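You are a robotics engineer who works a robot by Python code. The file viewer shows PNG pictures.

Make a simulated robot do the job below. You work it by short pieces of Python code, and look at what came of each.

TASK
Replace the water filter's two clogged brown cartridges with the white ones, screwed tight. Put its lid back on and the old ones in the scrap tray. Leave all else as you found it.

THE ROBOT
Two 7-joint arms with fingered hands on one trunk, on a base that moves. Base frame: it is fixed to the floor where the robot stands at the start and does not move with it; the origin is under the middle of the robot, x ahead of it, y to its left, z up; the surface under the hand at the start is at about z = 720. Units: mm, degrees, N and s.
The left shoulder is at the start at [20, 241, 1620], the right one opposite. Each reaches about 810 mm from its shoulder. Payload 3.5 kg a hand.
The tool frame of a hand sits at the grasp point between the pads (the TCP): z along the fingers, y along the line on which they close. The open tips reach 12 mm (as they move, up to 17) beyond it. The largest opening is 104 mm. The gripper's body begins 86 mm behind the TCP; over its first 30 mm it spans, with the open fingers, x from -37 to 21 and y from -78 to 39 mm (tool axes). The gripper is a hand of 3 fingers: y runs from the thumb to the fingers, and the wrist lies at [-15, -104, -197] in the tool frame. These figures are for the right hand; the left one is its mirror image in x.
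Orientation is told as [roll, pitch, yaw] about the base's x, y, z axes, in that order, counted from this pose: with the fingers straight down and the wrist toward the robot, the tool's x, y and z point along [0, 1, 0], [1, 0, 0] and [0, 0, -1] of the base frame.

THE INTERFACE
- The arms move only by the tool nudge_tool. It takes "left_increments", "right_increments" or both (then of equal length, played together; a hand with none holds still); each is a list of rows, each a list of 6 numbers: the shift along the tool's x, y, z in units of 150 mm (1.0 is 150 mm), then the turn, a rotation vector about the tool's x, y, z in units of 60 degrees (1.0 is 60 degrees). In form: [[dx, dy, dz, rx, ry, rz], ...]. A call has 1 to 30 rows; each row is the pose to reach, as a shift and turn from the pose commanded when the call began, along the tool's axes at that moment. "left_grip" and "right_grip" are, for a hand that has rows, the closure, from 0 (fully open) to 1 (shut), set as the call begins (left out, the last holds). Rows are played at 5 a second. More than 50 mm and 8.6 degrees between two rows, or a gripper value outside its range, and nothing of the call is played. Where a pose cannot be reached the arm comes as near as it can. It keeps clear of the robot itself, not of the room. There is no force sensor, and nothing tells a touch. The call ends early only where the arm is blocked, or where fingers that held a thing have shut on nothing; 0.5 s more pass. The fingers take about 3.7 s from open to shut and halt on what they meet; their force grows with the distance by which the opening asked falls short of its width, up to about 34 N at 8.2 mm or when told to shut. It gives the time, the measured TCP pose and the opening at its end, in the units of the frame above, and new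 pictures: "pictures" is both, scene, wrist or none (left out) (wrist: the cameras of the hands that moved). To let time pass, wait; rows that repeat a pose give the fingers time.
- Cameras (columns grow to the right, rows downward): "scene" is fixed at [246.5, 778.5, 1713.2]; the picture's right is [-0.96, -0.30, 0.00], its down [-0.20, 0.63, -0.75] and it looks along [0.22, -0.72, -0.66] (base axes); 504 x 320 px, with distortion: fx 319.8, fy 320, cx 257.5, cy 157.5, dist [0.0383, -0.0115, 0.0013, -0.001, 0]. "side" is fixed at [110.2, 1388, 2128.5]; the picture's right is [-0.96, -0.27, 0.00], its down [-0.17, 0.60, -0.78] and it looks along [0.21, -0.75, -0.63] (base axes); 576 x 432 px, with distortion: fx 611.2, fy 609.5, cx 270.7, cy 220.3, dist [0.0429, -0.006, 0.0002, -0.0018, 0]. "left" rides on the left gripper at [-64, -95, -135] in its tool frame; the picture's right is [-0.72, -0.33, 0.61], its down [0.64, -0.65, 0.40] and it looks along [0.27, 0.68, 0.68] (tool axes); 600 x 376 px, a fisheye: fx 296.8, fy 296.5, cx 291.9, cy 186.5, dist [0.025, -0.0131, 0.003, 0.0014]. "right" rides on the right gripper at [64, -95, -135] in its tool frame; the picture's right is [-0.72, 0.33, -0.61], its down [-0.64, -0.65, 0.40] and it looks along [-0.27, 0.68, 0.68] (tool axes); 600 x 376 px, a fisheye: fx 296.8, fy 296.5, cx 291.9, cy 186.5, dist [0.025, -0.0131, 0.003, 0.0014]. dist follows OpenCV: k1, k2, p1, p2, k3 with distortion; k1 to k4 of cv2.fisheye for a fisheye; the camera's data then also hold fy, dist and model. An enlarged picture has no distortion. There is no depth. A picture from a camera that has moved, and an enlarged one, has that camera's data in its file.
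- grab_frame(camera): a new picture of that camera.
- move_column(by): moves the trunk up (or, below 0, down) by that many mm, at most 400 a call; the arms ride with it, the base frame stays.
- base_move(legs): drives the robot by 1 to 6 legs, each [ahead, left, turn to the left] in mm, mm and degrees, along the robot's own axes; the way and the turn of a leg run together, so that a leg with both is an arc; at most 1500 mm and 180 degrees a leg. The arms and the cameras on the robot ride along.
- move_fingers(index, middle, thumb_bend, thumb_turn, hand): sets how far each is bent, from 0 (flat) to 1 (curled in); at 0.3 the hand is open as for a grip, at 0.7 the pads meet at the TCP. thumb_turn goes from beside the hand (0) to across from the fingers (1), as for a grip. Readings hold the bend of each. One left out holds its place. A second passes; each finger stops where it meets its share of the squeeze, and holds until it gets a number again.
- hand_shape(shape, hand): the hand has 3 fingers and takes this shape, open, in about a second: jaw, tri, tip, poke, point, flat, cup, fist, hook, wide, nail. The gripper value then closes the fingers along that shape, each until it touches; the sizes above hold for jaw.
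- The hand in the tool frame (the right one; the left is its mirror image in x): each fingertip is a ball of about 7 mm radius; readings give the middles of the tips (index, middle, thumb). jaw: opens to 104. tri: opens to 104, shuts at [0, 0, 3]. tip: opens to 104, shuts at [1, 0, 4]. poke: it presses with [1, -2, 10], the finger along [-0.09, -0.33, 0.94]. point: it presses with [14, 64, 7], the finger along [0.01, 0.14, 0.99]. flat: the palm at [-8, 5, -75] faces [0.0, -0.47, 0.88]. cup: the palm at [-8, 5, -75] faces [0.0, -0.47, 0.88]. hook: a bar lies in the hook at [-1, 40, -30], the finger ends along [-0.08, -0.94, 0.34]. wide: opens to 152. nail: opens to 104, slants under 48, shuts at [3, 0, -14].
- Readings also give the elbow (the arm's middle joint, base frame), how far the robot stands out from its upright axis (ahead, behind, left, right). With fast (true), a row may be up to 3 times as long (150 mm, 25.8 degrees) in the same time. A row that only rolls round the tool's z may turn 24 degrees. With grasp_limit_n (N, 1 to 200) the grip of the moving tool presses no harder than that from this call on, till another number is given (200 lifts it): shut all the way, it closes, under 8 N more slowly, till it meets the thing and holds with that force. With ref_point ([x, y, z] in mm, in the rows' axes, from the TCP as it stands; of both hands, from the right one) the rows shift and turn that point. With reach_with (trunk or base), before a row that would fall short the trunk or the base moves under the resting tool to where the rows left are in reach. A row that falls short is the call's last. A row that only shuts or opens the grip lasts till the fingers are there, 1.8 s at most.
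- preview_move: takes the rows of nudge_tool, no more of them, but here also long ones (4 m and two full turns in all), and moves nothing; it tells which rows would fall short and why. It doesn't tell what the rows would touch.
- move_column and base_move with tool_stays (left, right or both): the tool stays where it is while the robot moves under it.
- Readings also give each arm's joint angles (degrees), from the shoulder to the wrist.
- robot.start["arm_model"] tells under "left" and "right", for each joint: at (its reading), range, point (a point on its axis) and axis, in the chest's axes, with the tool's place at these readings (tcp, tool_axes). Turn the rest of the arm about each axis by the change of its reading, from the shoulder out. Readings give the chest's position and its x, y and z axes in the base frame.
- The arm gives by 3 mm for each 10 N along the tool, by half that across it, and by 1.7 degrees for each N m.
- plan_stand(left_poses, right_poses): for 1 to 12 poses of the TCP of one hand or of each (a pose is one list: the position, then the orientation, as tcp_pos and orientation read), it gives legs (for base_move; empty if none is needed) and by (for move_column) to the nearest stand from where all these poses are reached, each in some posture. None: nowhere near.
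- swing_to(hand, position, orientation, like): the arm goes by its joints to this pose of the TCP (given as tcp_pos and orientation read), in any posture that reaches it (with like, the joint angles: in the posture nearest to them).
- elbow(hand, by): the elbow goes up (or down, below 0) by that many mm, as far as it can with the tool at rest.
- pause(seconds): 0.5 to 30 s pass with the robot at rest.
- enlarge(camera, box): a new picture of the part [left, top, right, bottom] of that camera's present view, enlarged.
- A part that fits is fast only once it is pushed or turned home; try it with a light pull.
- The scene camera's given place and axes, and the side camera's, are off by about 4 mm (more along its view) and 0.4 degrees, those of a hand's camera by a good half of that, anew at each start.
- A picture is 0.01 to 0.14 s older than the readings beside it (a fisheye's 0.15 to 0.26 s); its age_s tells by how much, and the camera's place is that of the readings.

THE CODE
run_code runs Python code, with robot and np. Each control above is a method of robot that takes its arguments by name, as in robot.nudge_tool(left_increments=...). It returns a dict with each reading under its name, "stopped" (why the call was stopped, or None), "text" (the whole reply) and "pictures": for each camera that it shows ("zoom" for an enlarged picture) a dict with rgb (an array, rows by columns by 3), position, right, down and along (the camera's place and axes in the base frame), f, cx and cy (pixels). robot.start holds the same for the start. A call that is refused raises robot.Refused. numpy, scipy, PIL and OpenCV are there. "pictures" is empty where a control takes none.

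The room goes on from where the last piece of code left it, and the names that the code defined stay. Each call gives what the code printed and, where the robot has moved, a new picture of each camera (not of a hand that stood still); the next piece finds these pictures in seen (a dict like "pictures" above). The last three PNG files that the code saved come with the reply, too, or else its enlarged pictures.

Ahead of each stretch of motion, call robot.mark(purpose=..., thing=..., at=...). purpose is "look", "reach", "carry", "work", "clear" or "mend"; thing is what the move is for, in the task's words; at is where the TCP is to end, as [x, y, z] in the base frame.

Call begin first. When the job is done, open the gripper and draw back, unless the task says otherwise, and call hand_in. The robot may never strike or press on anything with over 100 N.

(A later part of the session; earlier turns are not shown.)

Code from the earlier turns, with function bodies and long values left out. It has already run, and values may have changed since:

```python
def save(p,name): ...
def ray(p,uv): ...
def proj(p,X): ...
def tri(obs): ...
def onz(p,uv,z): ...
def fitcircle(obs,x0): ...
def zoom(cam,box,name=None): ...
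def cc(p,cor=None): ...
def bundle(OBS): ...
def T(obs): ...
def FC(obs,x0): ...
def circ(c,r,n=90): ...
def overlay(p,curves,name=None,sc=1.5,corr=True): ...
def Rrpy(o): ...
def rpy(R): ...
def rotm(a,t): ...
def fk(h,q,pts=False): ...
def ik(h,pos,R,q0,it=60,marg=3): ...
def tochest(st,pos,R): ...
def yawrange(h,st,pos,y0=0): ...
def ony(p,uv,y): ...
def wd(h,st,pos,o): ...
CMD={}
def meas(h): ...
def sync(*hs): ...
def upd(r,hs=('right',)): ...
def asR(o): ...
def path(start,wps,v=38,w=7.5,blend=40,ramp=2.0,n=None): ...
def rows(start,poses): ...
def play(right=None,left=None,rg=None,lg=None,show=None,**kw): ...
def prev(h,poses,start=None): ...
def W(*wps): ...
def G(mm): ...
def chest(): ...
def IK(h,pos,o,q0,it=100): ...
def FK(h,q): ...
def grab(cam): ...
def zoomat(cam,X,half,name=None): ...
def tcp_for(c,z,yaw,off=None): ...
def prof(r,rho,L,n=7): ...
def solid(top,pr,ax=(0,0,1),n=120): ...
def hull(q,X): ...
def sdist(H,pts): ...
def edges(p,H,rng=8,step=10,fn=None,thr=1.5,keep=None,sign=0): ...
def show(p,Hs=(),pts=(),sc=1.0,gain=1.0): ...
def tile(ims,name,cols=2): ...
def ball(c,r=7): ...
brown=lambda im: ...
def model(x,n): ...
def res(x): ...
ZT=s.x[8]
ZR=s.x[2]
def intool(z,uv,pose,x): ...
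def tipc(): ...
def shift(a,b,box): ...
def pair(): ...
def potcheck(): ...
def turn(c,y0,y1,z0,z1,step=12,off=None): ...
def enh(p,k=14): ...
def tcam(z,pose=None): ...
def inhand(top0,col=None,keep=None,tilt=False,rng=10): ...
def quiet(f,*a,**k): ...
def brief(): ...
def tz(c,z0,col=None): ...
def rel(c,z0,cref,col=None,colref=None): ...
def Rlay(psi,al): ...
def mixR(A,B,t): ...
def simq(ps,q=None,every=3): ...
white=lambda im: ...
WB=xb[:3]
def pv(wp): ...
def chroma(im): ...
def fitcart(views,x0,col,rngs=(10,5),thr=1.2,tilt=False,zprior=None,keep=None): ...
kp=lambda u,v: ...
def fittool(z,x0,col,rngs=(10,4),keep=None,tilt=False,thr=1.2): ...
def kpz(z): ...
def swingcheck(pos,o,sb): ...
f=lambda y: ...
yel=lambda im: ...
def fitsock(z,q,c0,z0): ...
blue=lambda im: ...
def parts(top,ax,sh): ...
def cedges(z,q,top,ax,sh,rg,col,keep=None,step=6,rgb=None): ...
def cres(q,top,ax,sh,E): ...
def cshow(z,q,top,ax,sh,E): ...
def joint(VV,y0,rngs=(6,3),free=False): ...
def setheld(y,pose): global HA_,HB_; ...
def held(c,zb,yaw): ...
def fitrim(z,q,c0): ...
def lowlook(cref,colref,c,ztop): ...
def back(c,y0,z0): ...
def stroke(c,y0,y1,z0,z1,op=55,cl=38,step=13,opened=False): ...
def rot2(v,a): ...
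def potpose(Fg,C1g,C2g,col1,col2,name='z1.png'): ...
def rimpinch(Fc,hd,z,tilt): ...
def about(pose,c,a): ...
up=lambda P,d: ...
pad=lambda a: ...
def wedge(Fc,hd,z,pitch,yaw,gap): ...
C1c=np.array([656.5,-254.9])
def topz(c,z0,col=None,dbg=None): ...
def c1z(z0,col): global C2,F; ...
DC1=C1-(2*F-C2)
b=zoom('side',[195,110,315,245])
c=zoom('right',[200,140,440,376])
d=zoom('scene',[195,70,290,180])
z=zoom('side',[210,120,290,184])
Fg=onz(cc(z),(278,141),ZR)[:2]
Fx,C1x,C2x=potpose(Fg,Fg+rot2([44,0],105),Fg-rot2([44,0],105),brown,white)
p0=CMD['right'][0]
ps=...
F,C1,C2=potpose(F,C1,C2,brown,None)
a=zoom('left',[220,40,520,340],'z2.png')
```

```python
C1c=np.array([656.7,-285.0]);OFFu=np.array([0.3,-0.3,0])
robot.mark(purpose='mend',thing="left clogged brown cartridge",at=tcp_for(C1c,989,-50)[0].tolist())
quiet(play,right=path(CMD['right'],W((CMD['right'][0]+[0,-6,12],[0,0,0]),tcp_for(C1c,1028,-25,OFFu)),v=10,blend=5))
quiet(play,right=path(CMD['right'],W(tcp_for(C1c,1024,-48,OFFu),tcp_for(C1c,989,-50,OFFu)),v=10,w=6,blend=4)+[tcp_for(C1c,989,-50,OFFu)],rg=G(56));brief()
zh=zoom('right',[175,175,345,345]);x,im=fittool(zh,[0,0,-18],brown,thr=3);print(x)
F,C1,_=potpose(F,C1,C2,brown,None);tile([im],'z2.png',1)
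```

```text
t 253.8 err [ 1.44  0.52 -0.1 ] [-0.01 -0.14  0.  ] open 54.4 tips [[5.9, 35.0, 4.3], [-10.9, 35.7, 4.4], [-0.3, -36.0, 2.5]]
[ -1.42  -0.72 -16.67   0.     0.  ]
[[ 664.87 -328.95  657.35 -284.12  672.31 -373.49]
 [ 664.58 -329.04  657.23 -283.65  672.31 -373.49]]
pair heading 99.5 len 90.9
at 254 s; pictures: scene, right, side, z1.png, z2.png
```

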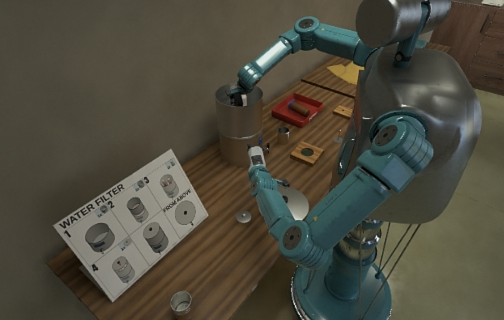

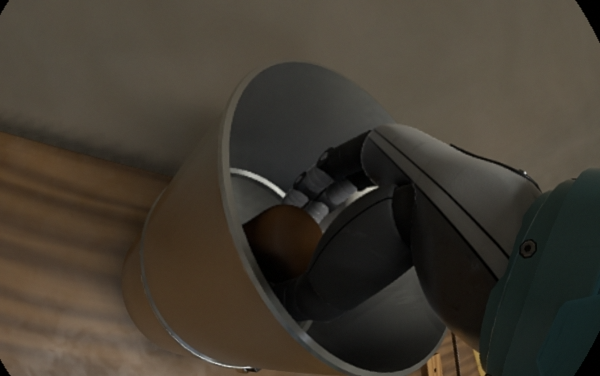

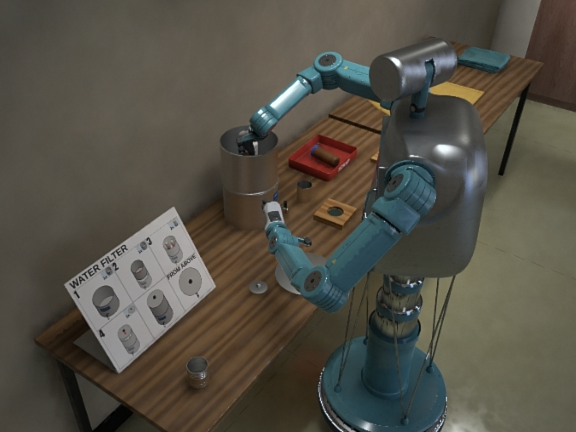

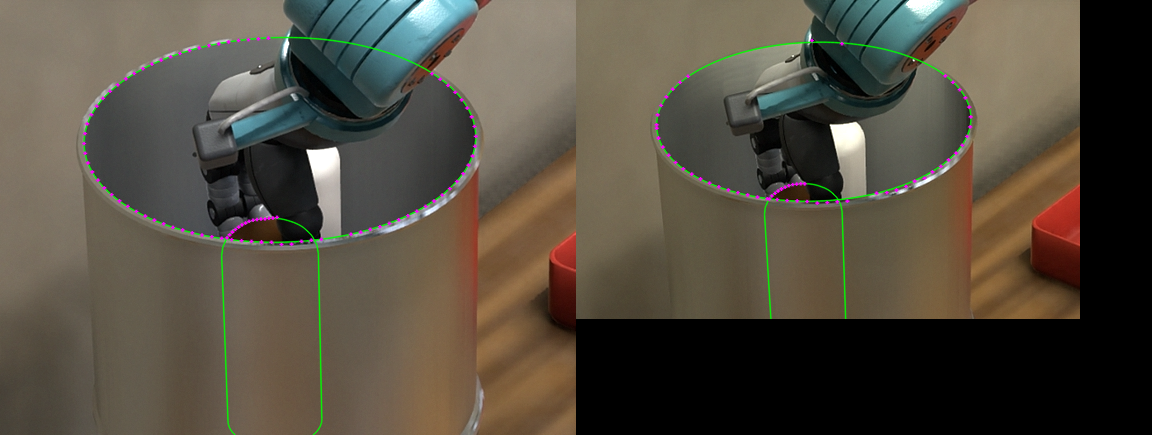

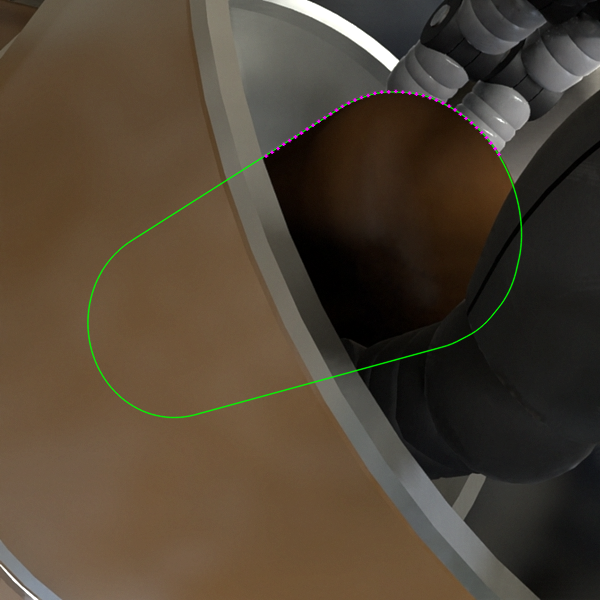

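```python
C1c=np.array([656.2,-284.4])
robot.mark(purpose='work',thing="left clogged brown cartridge",at=tcp_for(C1c,989,40)[0].tolist())
quiet(play,right=[tcp_for(C1c,989,-50,OFFu)],rg=G(33));brief()
def potF():
    global F
    Fo=F.copy();F,_,_=quiet(potpose,F,C1,C2,None,None);return F-Fo
Fref=F.copy();yw=-50;zc=989
def state():
    potF();zh=zoom('right',[175,175,345,345]);x,im=fittool(zh,[-1.5,0,-18],brown,thr=3);tile([im],'z2.png',1)
    print('   pot moved',F-Fref,'in hand',x[:3]);return np.linalg.norm(F-Fref)
state()
for y1,z1 in ((-38,986),(-26,986)):
    quiet(play,right=turn(C1c,yw,y1,zc,z1,step=5,off=OFFu));brief();yw,zc=y1,z1
    if state()>2: break
```

```text
t 255.0 err [-0.56  1.32 -0.8 ] [ 0.06 -0.08  0.1 ] open 36.0 tips [[5.5, 26.5, 3.6], [-12.2, 24.9, 3.3], [0.1, -28.6, 3.1]]
   pot moved [ 0.01 -0.03] in hand [ -1.07   2.91 -16.91]
t 256.3 err [-1.75 -0.78  4.  ] [ 0.02 -0.14 -0.6 ] open 37.2 tips [[5.3, 28.3, 4.0], [-11.9, 23.0, 3.0], [3.9, -28.8, 2.4]]
   pot moved [ 0.03 -0.  ] in hand [ -1.52   5.95 -13.46]
t 257.5 err [-0.04  1.9   2.6 ] [ 0.09 -0.27 -0.3 ] open 38.1 tips [[6.4, 27.5, 3.8], [-11.0, 25.5, 2.8], [-4.0, -28.8, 2.7]]
   pot moved [ 0.03 -0.01] in hand [ -3.04   3.6  -15.69]
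at 258 s; pictures: scene, right, side, z1.png, z2.png
```

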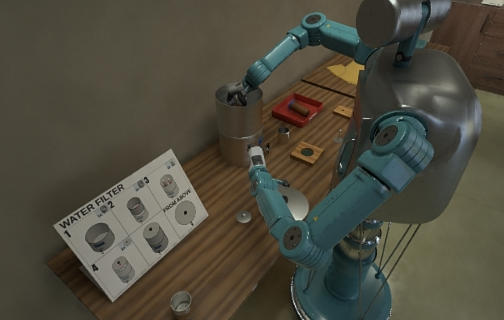

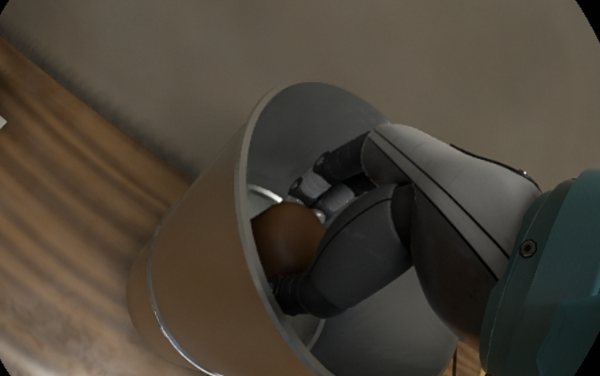

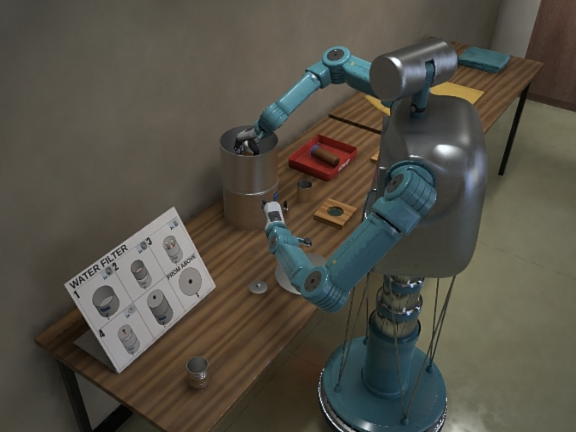

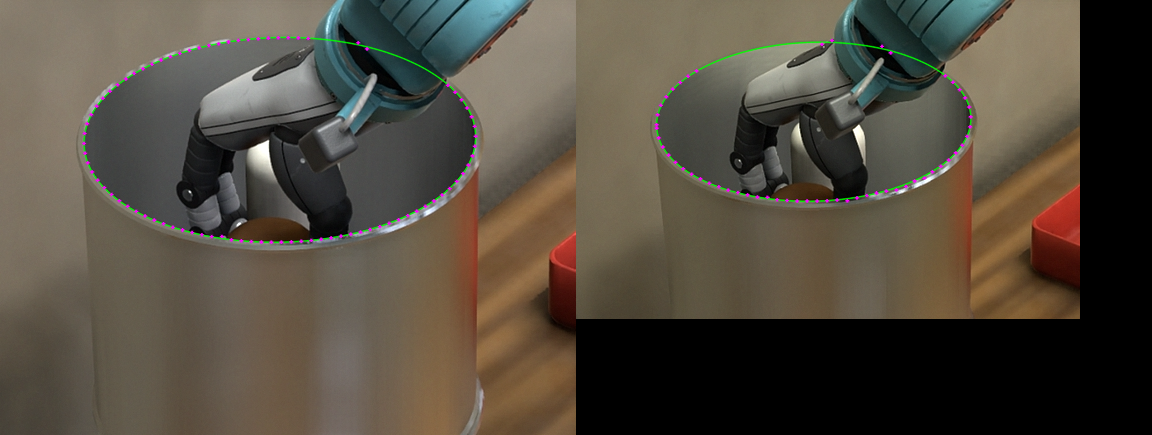

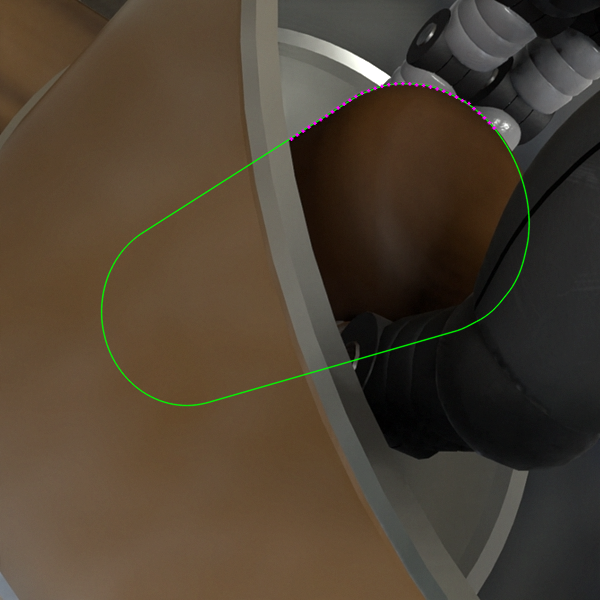

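```python
print(topz(C1,ZT))
first=True
for y1,z1 in ((-8,988.3),(15,989.2),(42,989.8)):
    quiet(play,right=turn(C1c,yw,y1,zc,z1,step=7),rg=G(39) if first else None);first=False;brief();yw,zc=y1,z1
    m=state();print(topz(C1,ZT+.3))
    if m>1.5: break
```

```text
[[1007.77, -0.26], [1007.76, -0.45]]
t 259.6 err [-0.91  0.16  0.  ] [-0.2   0.03  0.  ] open 39.6 tips [[5.1, 27.5, 3.8], [-10.9, 27.3, 3.9], [-3.0, -30.1, 2.8]]
   pot moved [0.03 0.  ] in hand [ -2.43   2.35 -17.78]
[[1007.81, -0.31], [1007.79, -0.56]]
t 261.2 err [ 0.5   0.77 -0.5 ] [ 0.12 -0.07 -0.2 ] open 40.4 tips [[8.2, 27.5, 4.3], [-10.9, 27.3, 3.9], [-3.0, -30.1, 2.8]]
   pot moved [ 0.03 -0.02] in hand [ -1.34  -0.98 -20.47]
[[1008.18, -0.44], [1008.19, -0.71]]
t 262.7 err [ 1.48  1.38 -1.1 ] [-0.06  0.22 -0.  ] open 40.1 tips [[8.2, 27.5, 4.3], [-10.9, 27.3, 3.9], [-3.7, -28.7, 3.0]]
   pot moved [-0.74  0.35] in hand [ -2.16   0.71 -19.45]
[[1008.04, -1.57], [1008.09, -1.8]]
at 263 s; pictures: scene, right, side, z1.png, z2.png
```

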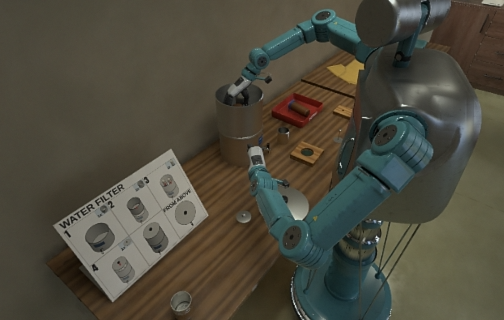

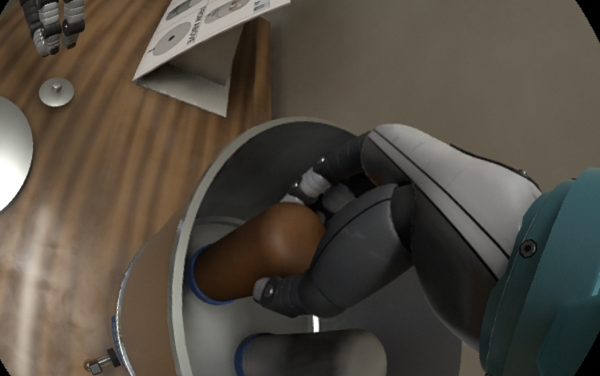

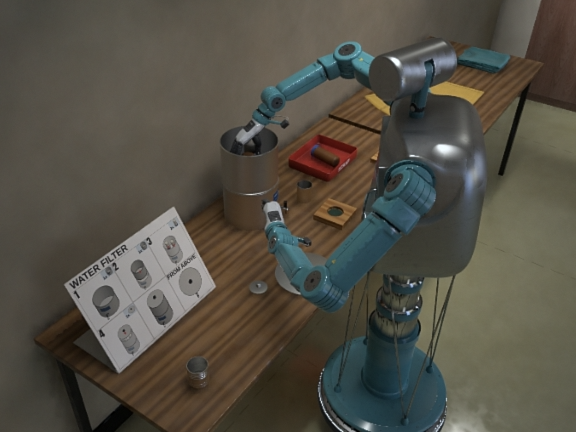

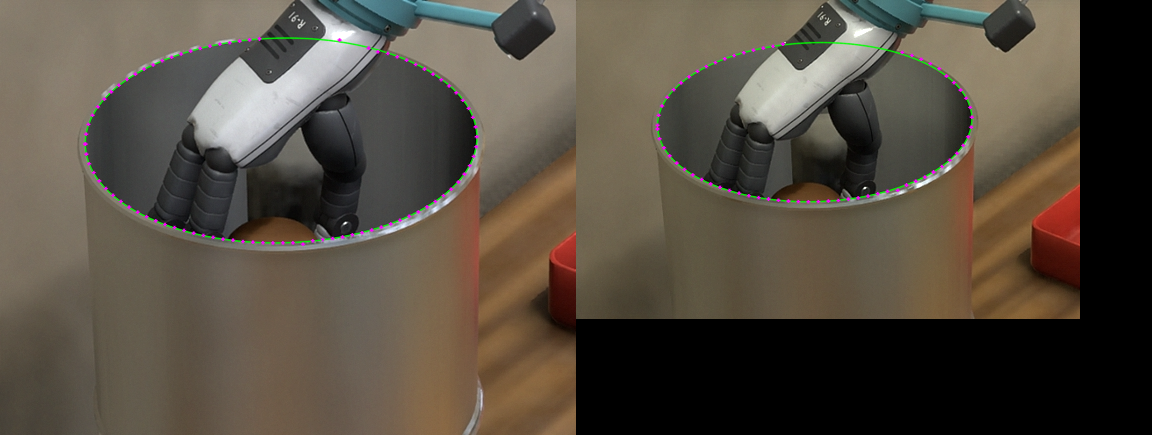

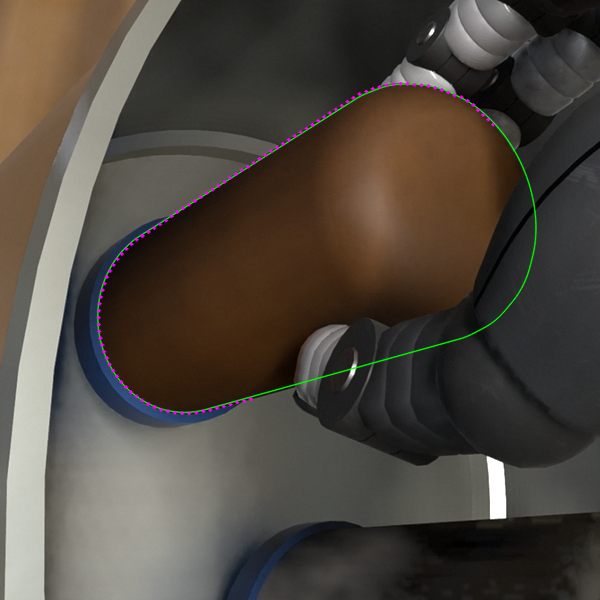

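```python
C1b=np.array([657.3,-284.4]);C1c0=np.array([656.2,-284.4])
def c1out(z0,col):
    global C1,C1c
    d=potF();C1=C1b+(F-Fref);C1c=C1c0+(F-Fref);t=np.array(topz(C1,z0,col,dbg='z2.png'));print('   pot',F-Fref,'top',t.tolist());return np.nanmean(t[:,0])-1007.35,np.linalg.norm(d)
out,_=c1out(ZT+1,brown);print(out)
print(pv(W(tcp_for(C1c,990,-30),tcp_for(C1c,990,-110),tcp_for(C1c,990,-30),tcp_for(C1c,990,40))))
for i in range(6):
    zg=ZT+out-19
    stroke(C1c,-110,40,zg,zg+1.8,cl=40)
    o,m=c1out(ZT+out+1.25,brown);d=o-out;out=o;print('   out',out,'rise',d)
    if abs(d-1.25)>.4 or m>1.5: break
```

```text
pot [-0.73  0.35] top [[1008.08, -0.81], [1008.13, -1.11]]
0.7549999999999955
every row is in reach
t 271.5 err [-1.23  0.61 -1.47] [ 0.28 -0.02  0.4 ] open 41.4 tips [[7.3, 27.5, 4.2], [-10.8, 27.8, 3.6], [-0.4, -30.7, 2.7]]
   pot [-1.04  0.13] top [[1009.33, -0.98], [1009.37, -1.24]]
   out 2.0 rise 1.2450000000000045
t 279.7 err [-1.33  0.22 -0.82] [ 0.12 -0.29  0.2 ] open 41.4 tips [[5.7, 28.5, 3.6], [-11.1, 27.5, 4.3], [0.7, -29.3, 3.0]]
   pot [-1.58 -0.42] top [[1010.5, -1.25], [1010.53, -1.47]]
   out 3.1649999999999636 rise 1.1649999999999636
t 288.0 err [-1.99  1.98 -0.68] [-0.21  0.09 -0.2 ] open 41.3 tips [[6.7, 27.5, 4.0], [-11.3, 28.6, 3.0], [1.4, -28.9, 2.5]]
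   pot [-1.53 -1.97] top [[1011.71, -1.32], [1011.76, -1.59]]
   out 4.384999999999991 rise 1.2200000000000273
at 288 s; pictures: scene, right, side, z1.png, z2.png
```

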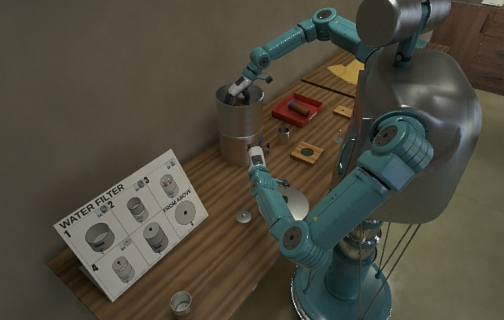

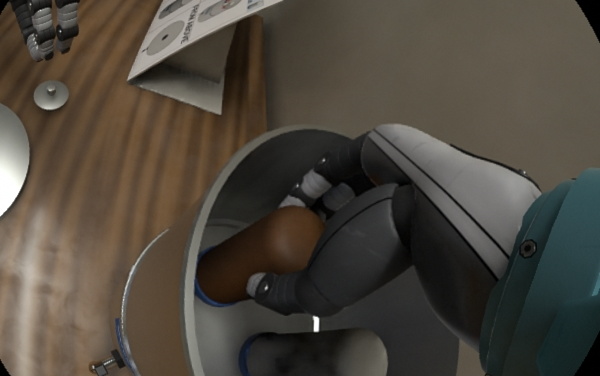

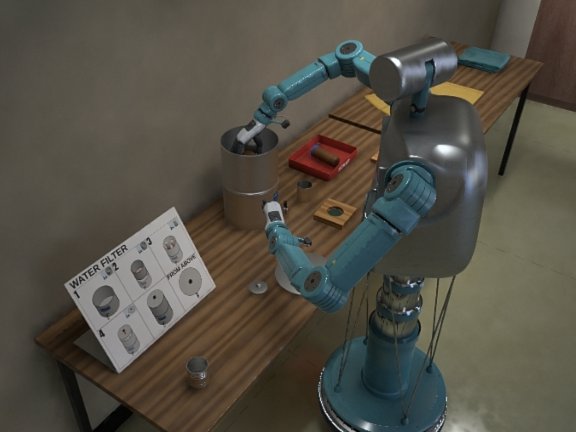

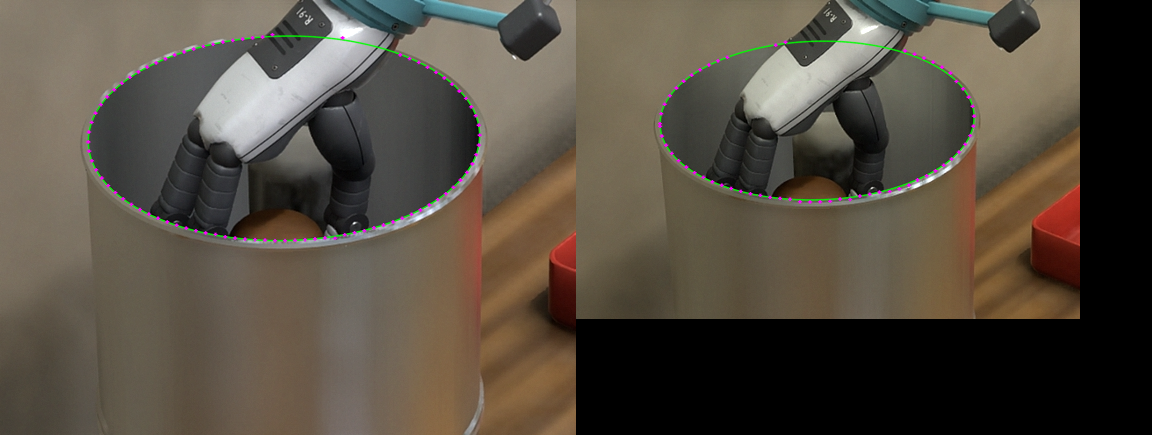

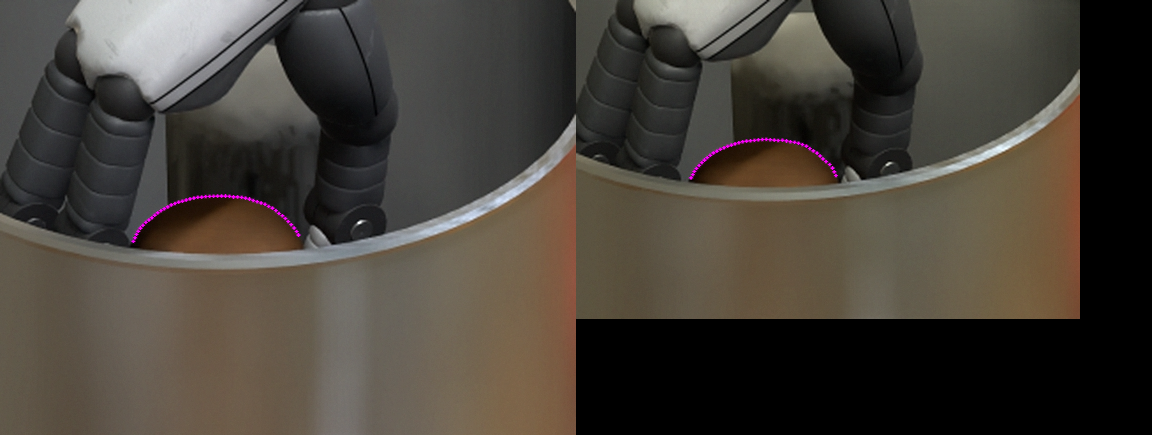

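```python
x,im=fittool(zoom('right',[175,175,345,345]),[-2.5,0,-18],brown,thr=3);print(x,CMD['right'][0])
C1b=C1b+np.array([.96,.28])*-1.4;C1c0=C1b+[-0.3,1.0];C1c=C1c0+F-Fref;print(C1c)
for i in range(4):
    zg=ZT+out-20
    stroke(C1c,-102,40,zg,zg+(1.5 if out<7.2 else 3.0),cl=40 if out<7.2 else 39,step=12)
    o,m=c1out(ZT+out+1.3,brown);d=o-out;out=o;print('   out',out,'rise',d)
    if abs(d-1.18)>.35 or m>1.5: break
```

```text
[ -5.45   0.62 -19.31   0.     0.  ] [ 653.89 -283.48  993.28]
[ 654.13 -285.76]
t 296.2 err [-1.3   1.22 -0.7 ] [0.23 0.19 0.1 ] open 41.7 tips [[5.6, 28.5, 3.1], [-11.1, 28.1, 3.2], [0.6, -28.7, 2.7]]
   pot [-1.52 -2.03] top [[1012.89, -0.04], [1012.94, -0.25]]
   out 5.564999999999941 rise 1.17999999999995
t 304.4 err [-0.1  -0.32  0.12] [-0.09 -0.21  0.3 ] open 41.4 tips [[6.3, 28.1, 3.2], [-10.0, 27.9, 3.7], [-0.3, -28.7, 2.7]]
   pot [-1.52 -2.09] top [[1014.07, -0.01], [1014.06, -0.26]]
   out 6.715000000000032 rise 1.150000000000091
t 312.6 err [-0.8   0.74  0.67] [-0.01 -0.14  0.1 ] open 41.3 tips [[5.9, 28.1, 3.7], [-11.0, 27.9, 3.8], [-0.1, -29.5, 3.5]]
   pot [-1.52 -2.14] top [[1015.18, -0.04], [1015.22, -0.22]]
   out 7.850000000000023 rise 1.134999999999991
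t 320.7 err [0.9  0.69 0.03] [-0.09 -0.21  0.3 ] open 41.3 tips [[5.6, 27.2, 4.0], [-11.7, 27.5, 4.0], [-0.8, -30.1, 2.9]]
   pot [-1.82 -2.13] top [[1018.37, 0.6], [1018.47, 0.48]]
   out 11.07000000000005 rise 3.2200000000000273
at 321 s; pictures: scene, right, side, z1.png, z2.png
```

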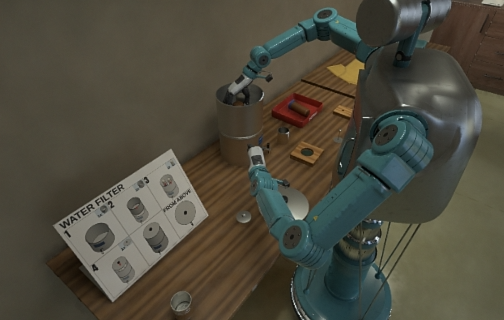

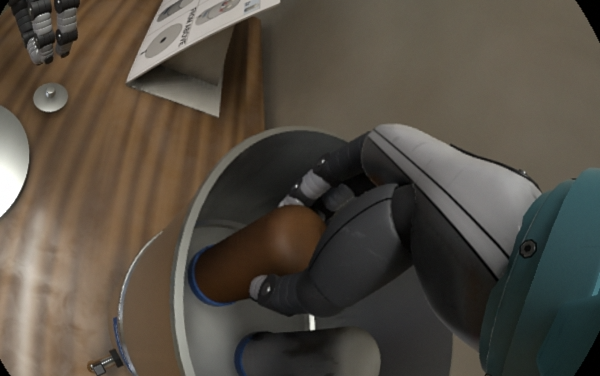

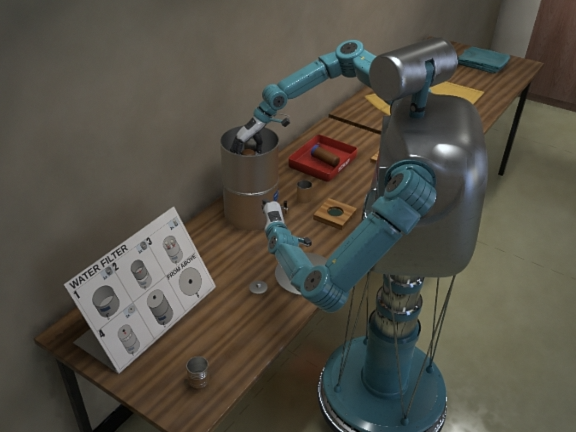

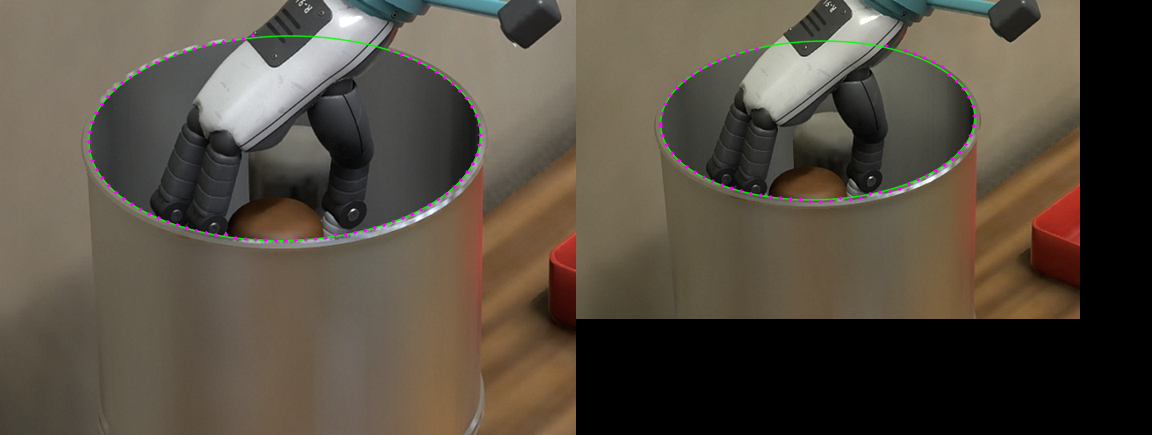

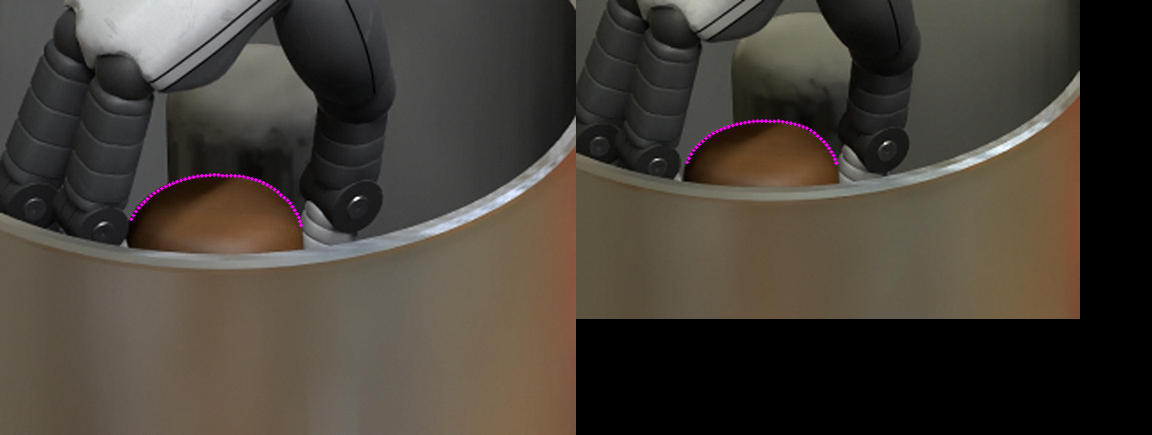

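```python
robot.mark(purpose='carry',thing="left clogged brown cartridge",at=[455,-672,786])
wp=W(tcp_for(C1c,1025,38),tcp_for(C1c,1178,0))
print(pv(wp))
play(right=path(CMD['right'],wp,v=20,w=7,blend=12));brief()
x,im=fittool(zoom('right',[175,175,345,345]),[-2.5,0,-20],brown,thr=3,tilt=True);print(x*[1,1,1,57,57])
potF();print(F-Fref,C1,C1c)
zt_=zoom('side',[283,128,363,188]);zt2=zoom('left',[440,70,550,170])
tile([im,show(zt_,gain=1.5),show(zt2,gain=1.5)],'z1.png')
```

```text
every row is in reach
t 323.5 stopped: None chest [104.9, -57.6, 1280.8]
  right [654.3, -285.3, 1178.4] [0.2, 0.0, -0.1] open 41.8 q [129.4, 49.9, -119.7, 100.7, 80.3, -62.0, 58.3] elb [350.0, -491.6, 1392.3]
   err right [ 0.16 -0.88  0.4 ] [ 0.2 -0.  -0.1]
t 323.5 err [ 0.16 -0.88  0.4 ] [ 0.2 -0.  -0.1] open 41.8 tips [[6.0, 27.7, 4.3], [-11.7, 27.5, 4.0], [-0.2, -29.5, 3.1]]
[ -2.81  -3.18 -22.7   -0.09  -1.57]
[-1.82 -2.1 ] [ 654.14 -286.92] [ 653.84 -285.92]
at 323 s; pictures: scene, right, side, z1.png
```

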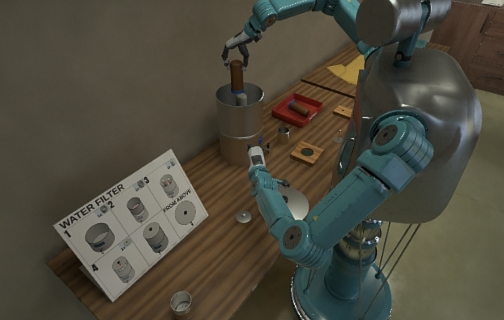

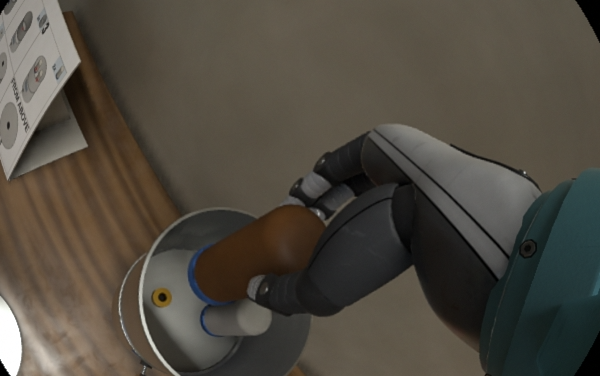

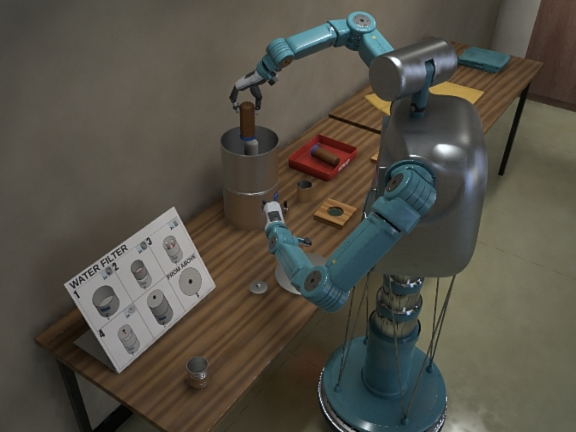

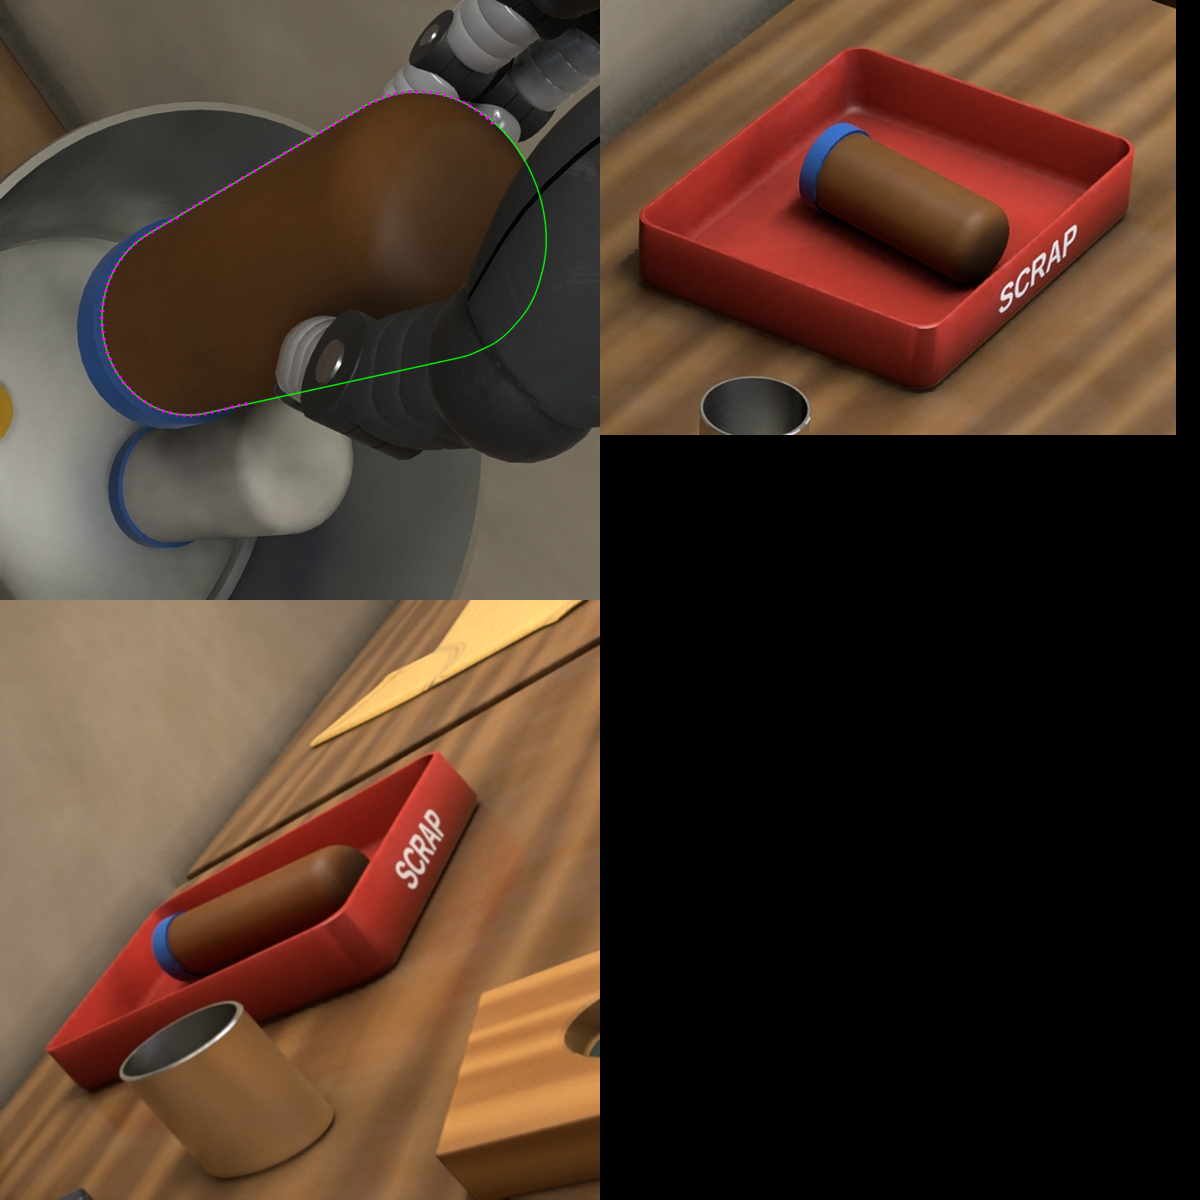

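```python
a_=onz(cc(zt_),(230,163),749);b_=onz(cc(zt_),(380,240),747);print(a_,b_,np.degrees(np.arctan2(*(a_-b_)[[1,0]])))
cn=[onz(cc(zt_),uv,761) for uv in ((36,215),(256,44),(538,143),(327,331))];print(cn)
TC=np.mean(cn,0)[:2];nn=np.array([.94,-.342]);tt=np.array([.342,.94])
print([( (p[:2]-TC)@nn,(p[:2]-TC)@tt) for p in [a_,b_]+cn])
T2=TC-42*nn-50*tt;print(T2);RL2=Rlay(-32,24)
Rs=CMD['right'][1]
wp=W(([625,-470,1180],mixR(Rs,RL2,.15)),([480,-710,1020],mixR(Rs,RL2,.68)),([*T2,855],RL2))
ps=path(CMD['right'],wp,v=32,w=7);print(len(ps))
print(pv(ps+W(([*T2,787],RL2))))
print(pv(wp+W(([*T2,787],RL2),([*T2,890],RL2),([280,-790,930],mixR(RL2,Rrpy([0,0,-90]),.6)),tcp_for(WB,895,-90),tcp_for(WB,841,-90))))
```

```text
[ 517.96 -775.01  749.  ] [ 418.52 -720.74  747.  ] -28.62277945986423
[array([ 609.1 , -672.69,  761.  ]), array([ 527.88, -891.39,  761.  ]), array([ 345.93, -825.37,  761.  ]), array([ 426.33, -602.09,  761.  ])]
[(np.float64(47.48276507007665), np.float64(-11.594678789224782)), (np.float64(-64.54723137295926), np.float64(5.4080413180223)), (np.float64(98.1685637592735), np.float64(115.75598736670442)), (np.float64(96.61696707152231), np.float64(-117.59727411081373)), (np.float64(-96.99931425566375), np.float64(-117.77127731071585)), (np.float64(-97.78621657513193), np.float64(119.61256405482496))]
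[ 420.73 -780.52]
24
every row is in reach
every row is in reach
at 323 s; pictures: scene, side
```

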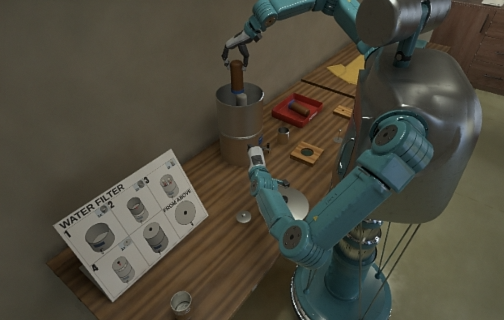

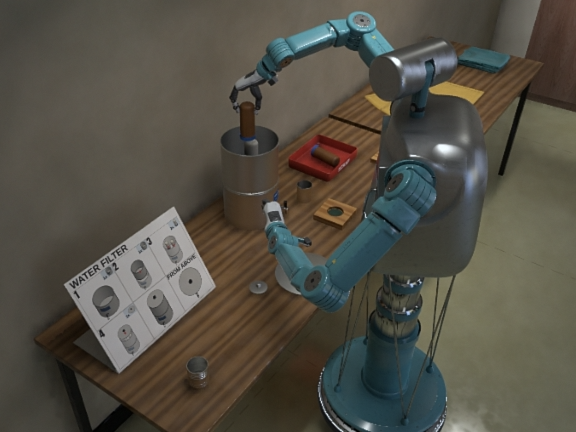

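```python
T2=TC-38*nn-60*tt;RL2=Rlay(-29,24)
wp=W(([620,-490,1180],mixR(Rs,RL2,.17)),([480,-720,1020],mixR(Rs,RL2,.68)),([*T2,850],RL2))
ps=path(CMD['right'],wp,v=32,w=7);t=pv(ps+W(([*T2,789],RL2)));print(t)
if 'every' in t:
    robot.mark(purpose='carry',thing="left clogged brown cartridge",at=[*map(float,T2),789])
    play(right=ps);brief()
    tile([show(zoom('right',[150,150,380,376]),gain=1.3),show(zoomat('side',[450,-780,820],40),gain=1.5)],'z1.png')
```

```text
every row is in reach
t 330.9 stopped: None chest [106.8, -56.4, 1279.2]
  right [421.6, -791.6, 848.0] [65.9, -0.1, -118.8] open 42.0 q [15.1, 7.7, 76.9, 70.7, 2.9, -10.0, 62.5] elb [213.4, -358.4, 990.9]
   err right [ 0.53 -0.31 -2.  ] [-0.04  0.14  0.2 ]
t 330.9 err [ 0.53 -0.31 -2.  ] [-0.04  0.14  0.2 ] open 42.0 tips [[6.5, 27.1, 3.1], [-11.2, 26.8, 3.9], [0.2, -31.0, 3.9]]
at 331 s; pictures: scene, right, side, z1.png
```

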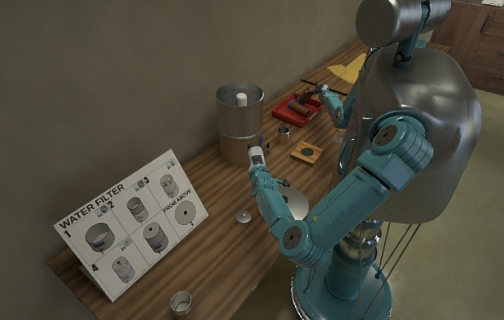

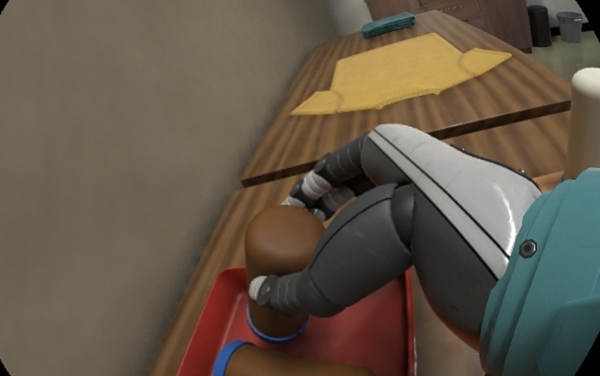

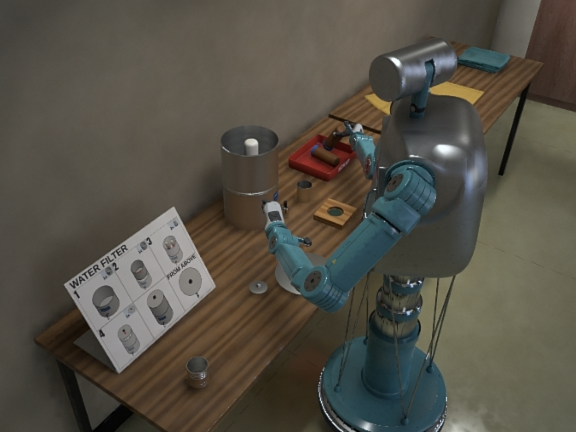

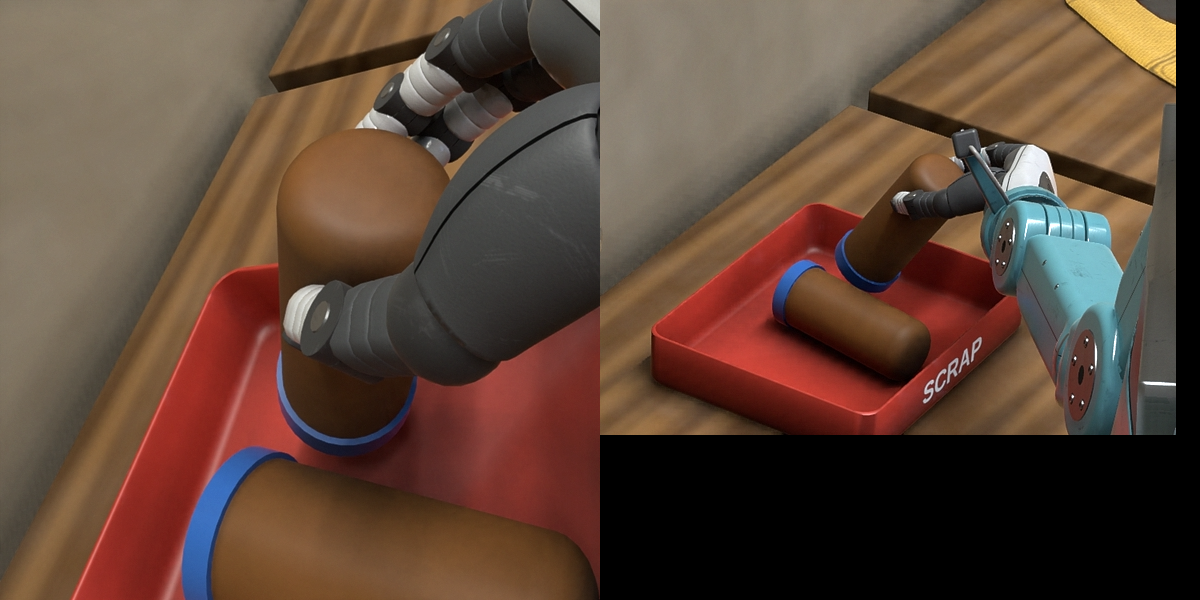

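```python
hd_=rot2([1,0],-29)
wp=W(([*(T2+30*hd_+3*tt),824],RL2),([*(T2+16*hd_+2*tt),813],RL2),([*(T2+4*hd_+tt),802],RL2),([*(T2-8*hd_),788],RL2))
t=pv(wp);print(t)
if 'every' in t:
    play(right=path(CMD['right'],wp,v=11,blend=4));brief()
    tile([show(zoom('right',[150,150,380,376]),gain=1.3),show(zoomat('side',[450,-780,820],40),gain=1.5)],'z1.png')
```

```text
every row is in reach
t 333.6 stopped: None chest [106.8, -56.0, 1279.2]
  right [413.2, -787.9, 789.1] [66.0, -0.1, -118.9] open 40.6 q [13.1, 12.7, 74.3, 51.3, 5.1, 5.2, 64.7] elb [207.5, -383.1, 994.8]
   err right [-0.87 -0.49  1.1 ] [-0.09  0.05  0.1 ]
t 333.6 err [-0.87 -0.49  1.1 ] [-0.09  0.05  0.1 ] open 40.6 tips [[6.3, 26.1, 4.2], [-11.1, 27.7, 3.3], [-0.4, -30.1, 3.3]]
at 334 s; pictures: scene, right, side, z1.png
```

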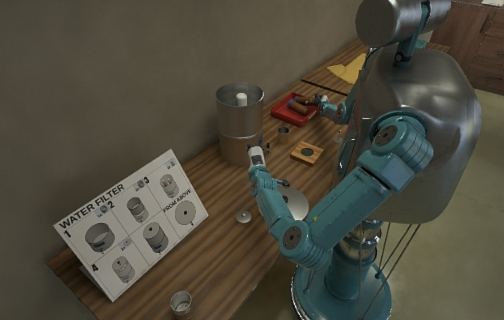

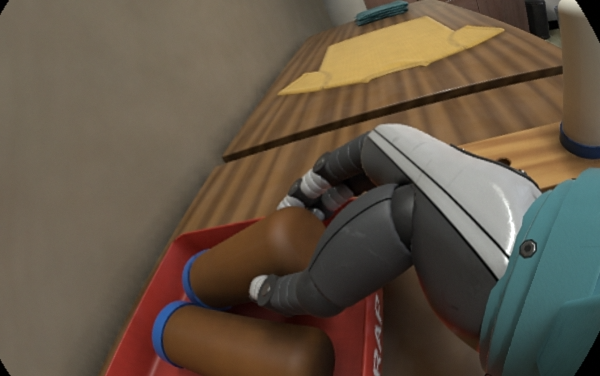

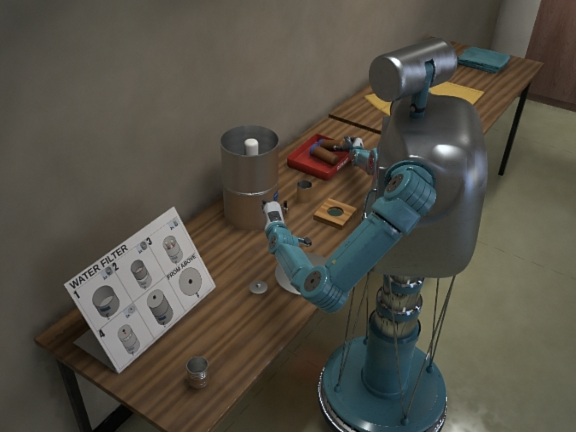

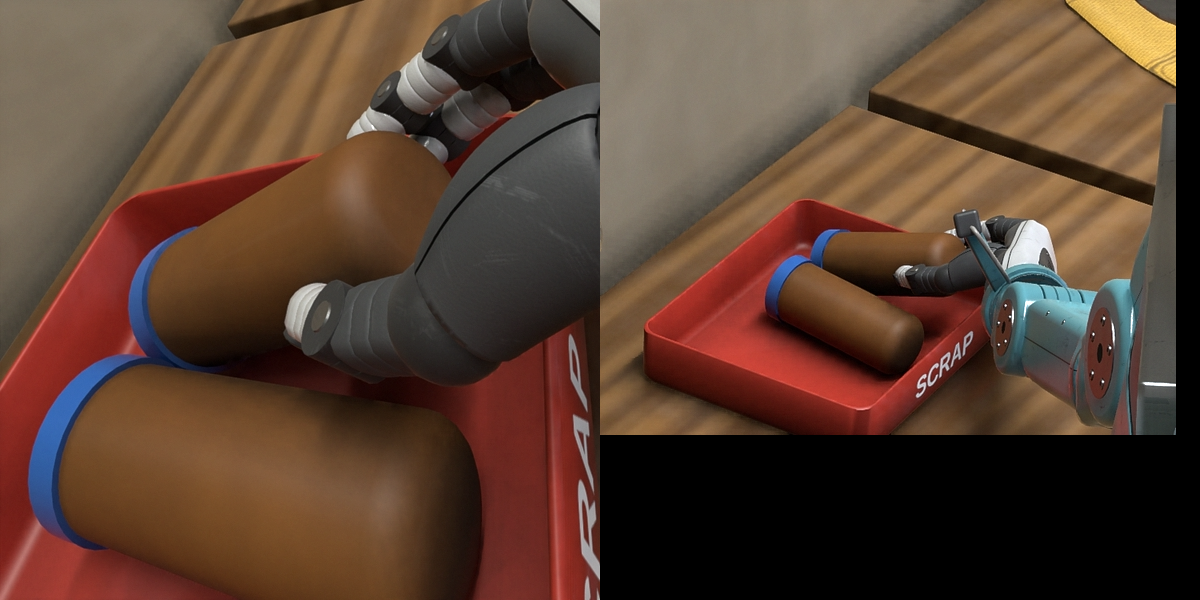

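```python
robot.mark(purpose='clear',thing="left clogged brown cartridge",at=[410,-788,885])
quiet(play,right=[CMD['right']],rg=G(64))
WBc=np.array([149.3,-791.0]);YB=-90;Rw=Rrpy([0,0,YB])
wp=W(([410,-788,880],RL2),([290,-790,925],mixR(RL2,Rw,.65)),tcp_for(WBc,895,YB))
ps=path(CMD['right'],wp,v=32,w=7.5,blend=50,ramp=3)
t=pv(ps+W(tcp_for(WBc,841,YB)));print(t)
if 'every' in t:
    robot.mark(purpose='reach',thing="second white cartridge",at=tcp_for(WBc,841,YB)[0].tolist())
    play(right=ps+[ps[-1]])
    za=zoomat('right',[*WBc,820],85);pose=CMD['right']
    y,st,ims=joint([(za,tcam(za,pose),chroma,kpz(za))],[*WBc,861,0,0],rngs=(12,5,3))
    tile(ims+[show(zoomat('side',[470,-760,760],40),gain=1.5)],'z1.png')
```

```text
every row is in reach
t 338.8 stopped: None chest [106.7, -56.0, 1279.7]
  right [149.9, -791.6, 895.4] [0.2, 0.1, -90.3] open 62.1 q [-30.5, 20.9, 77.0, 94.9, 20.7, -71.0, 32.2] elb [8.9, -442.6, 1051.2]
   err right [-0.9 -0.3  0.4] [ 0.1 -0.2 -0.3]
top [ 147.26 -788.05  865.02] tilt [0.3  0.28] L 112.2 base [ 146.63 -788.64  742.22] stem [ 146.57 -788.68  732.22] rms 0.58
at 339 s; pictures: scene, right, side, z1.png
```

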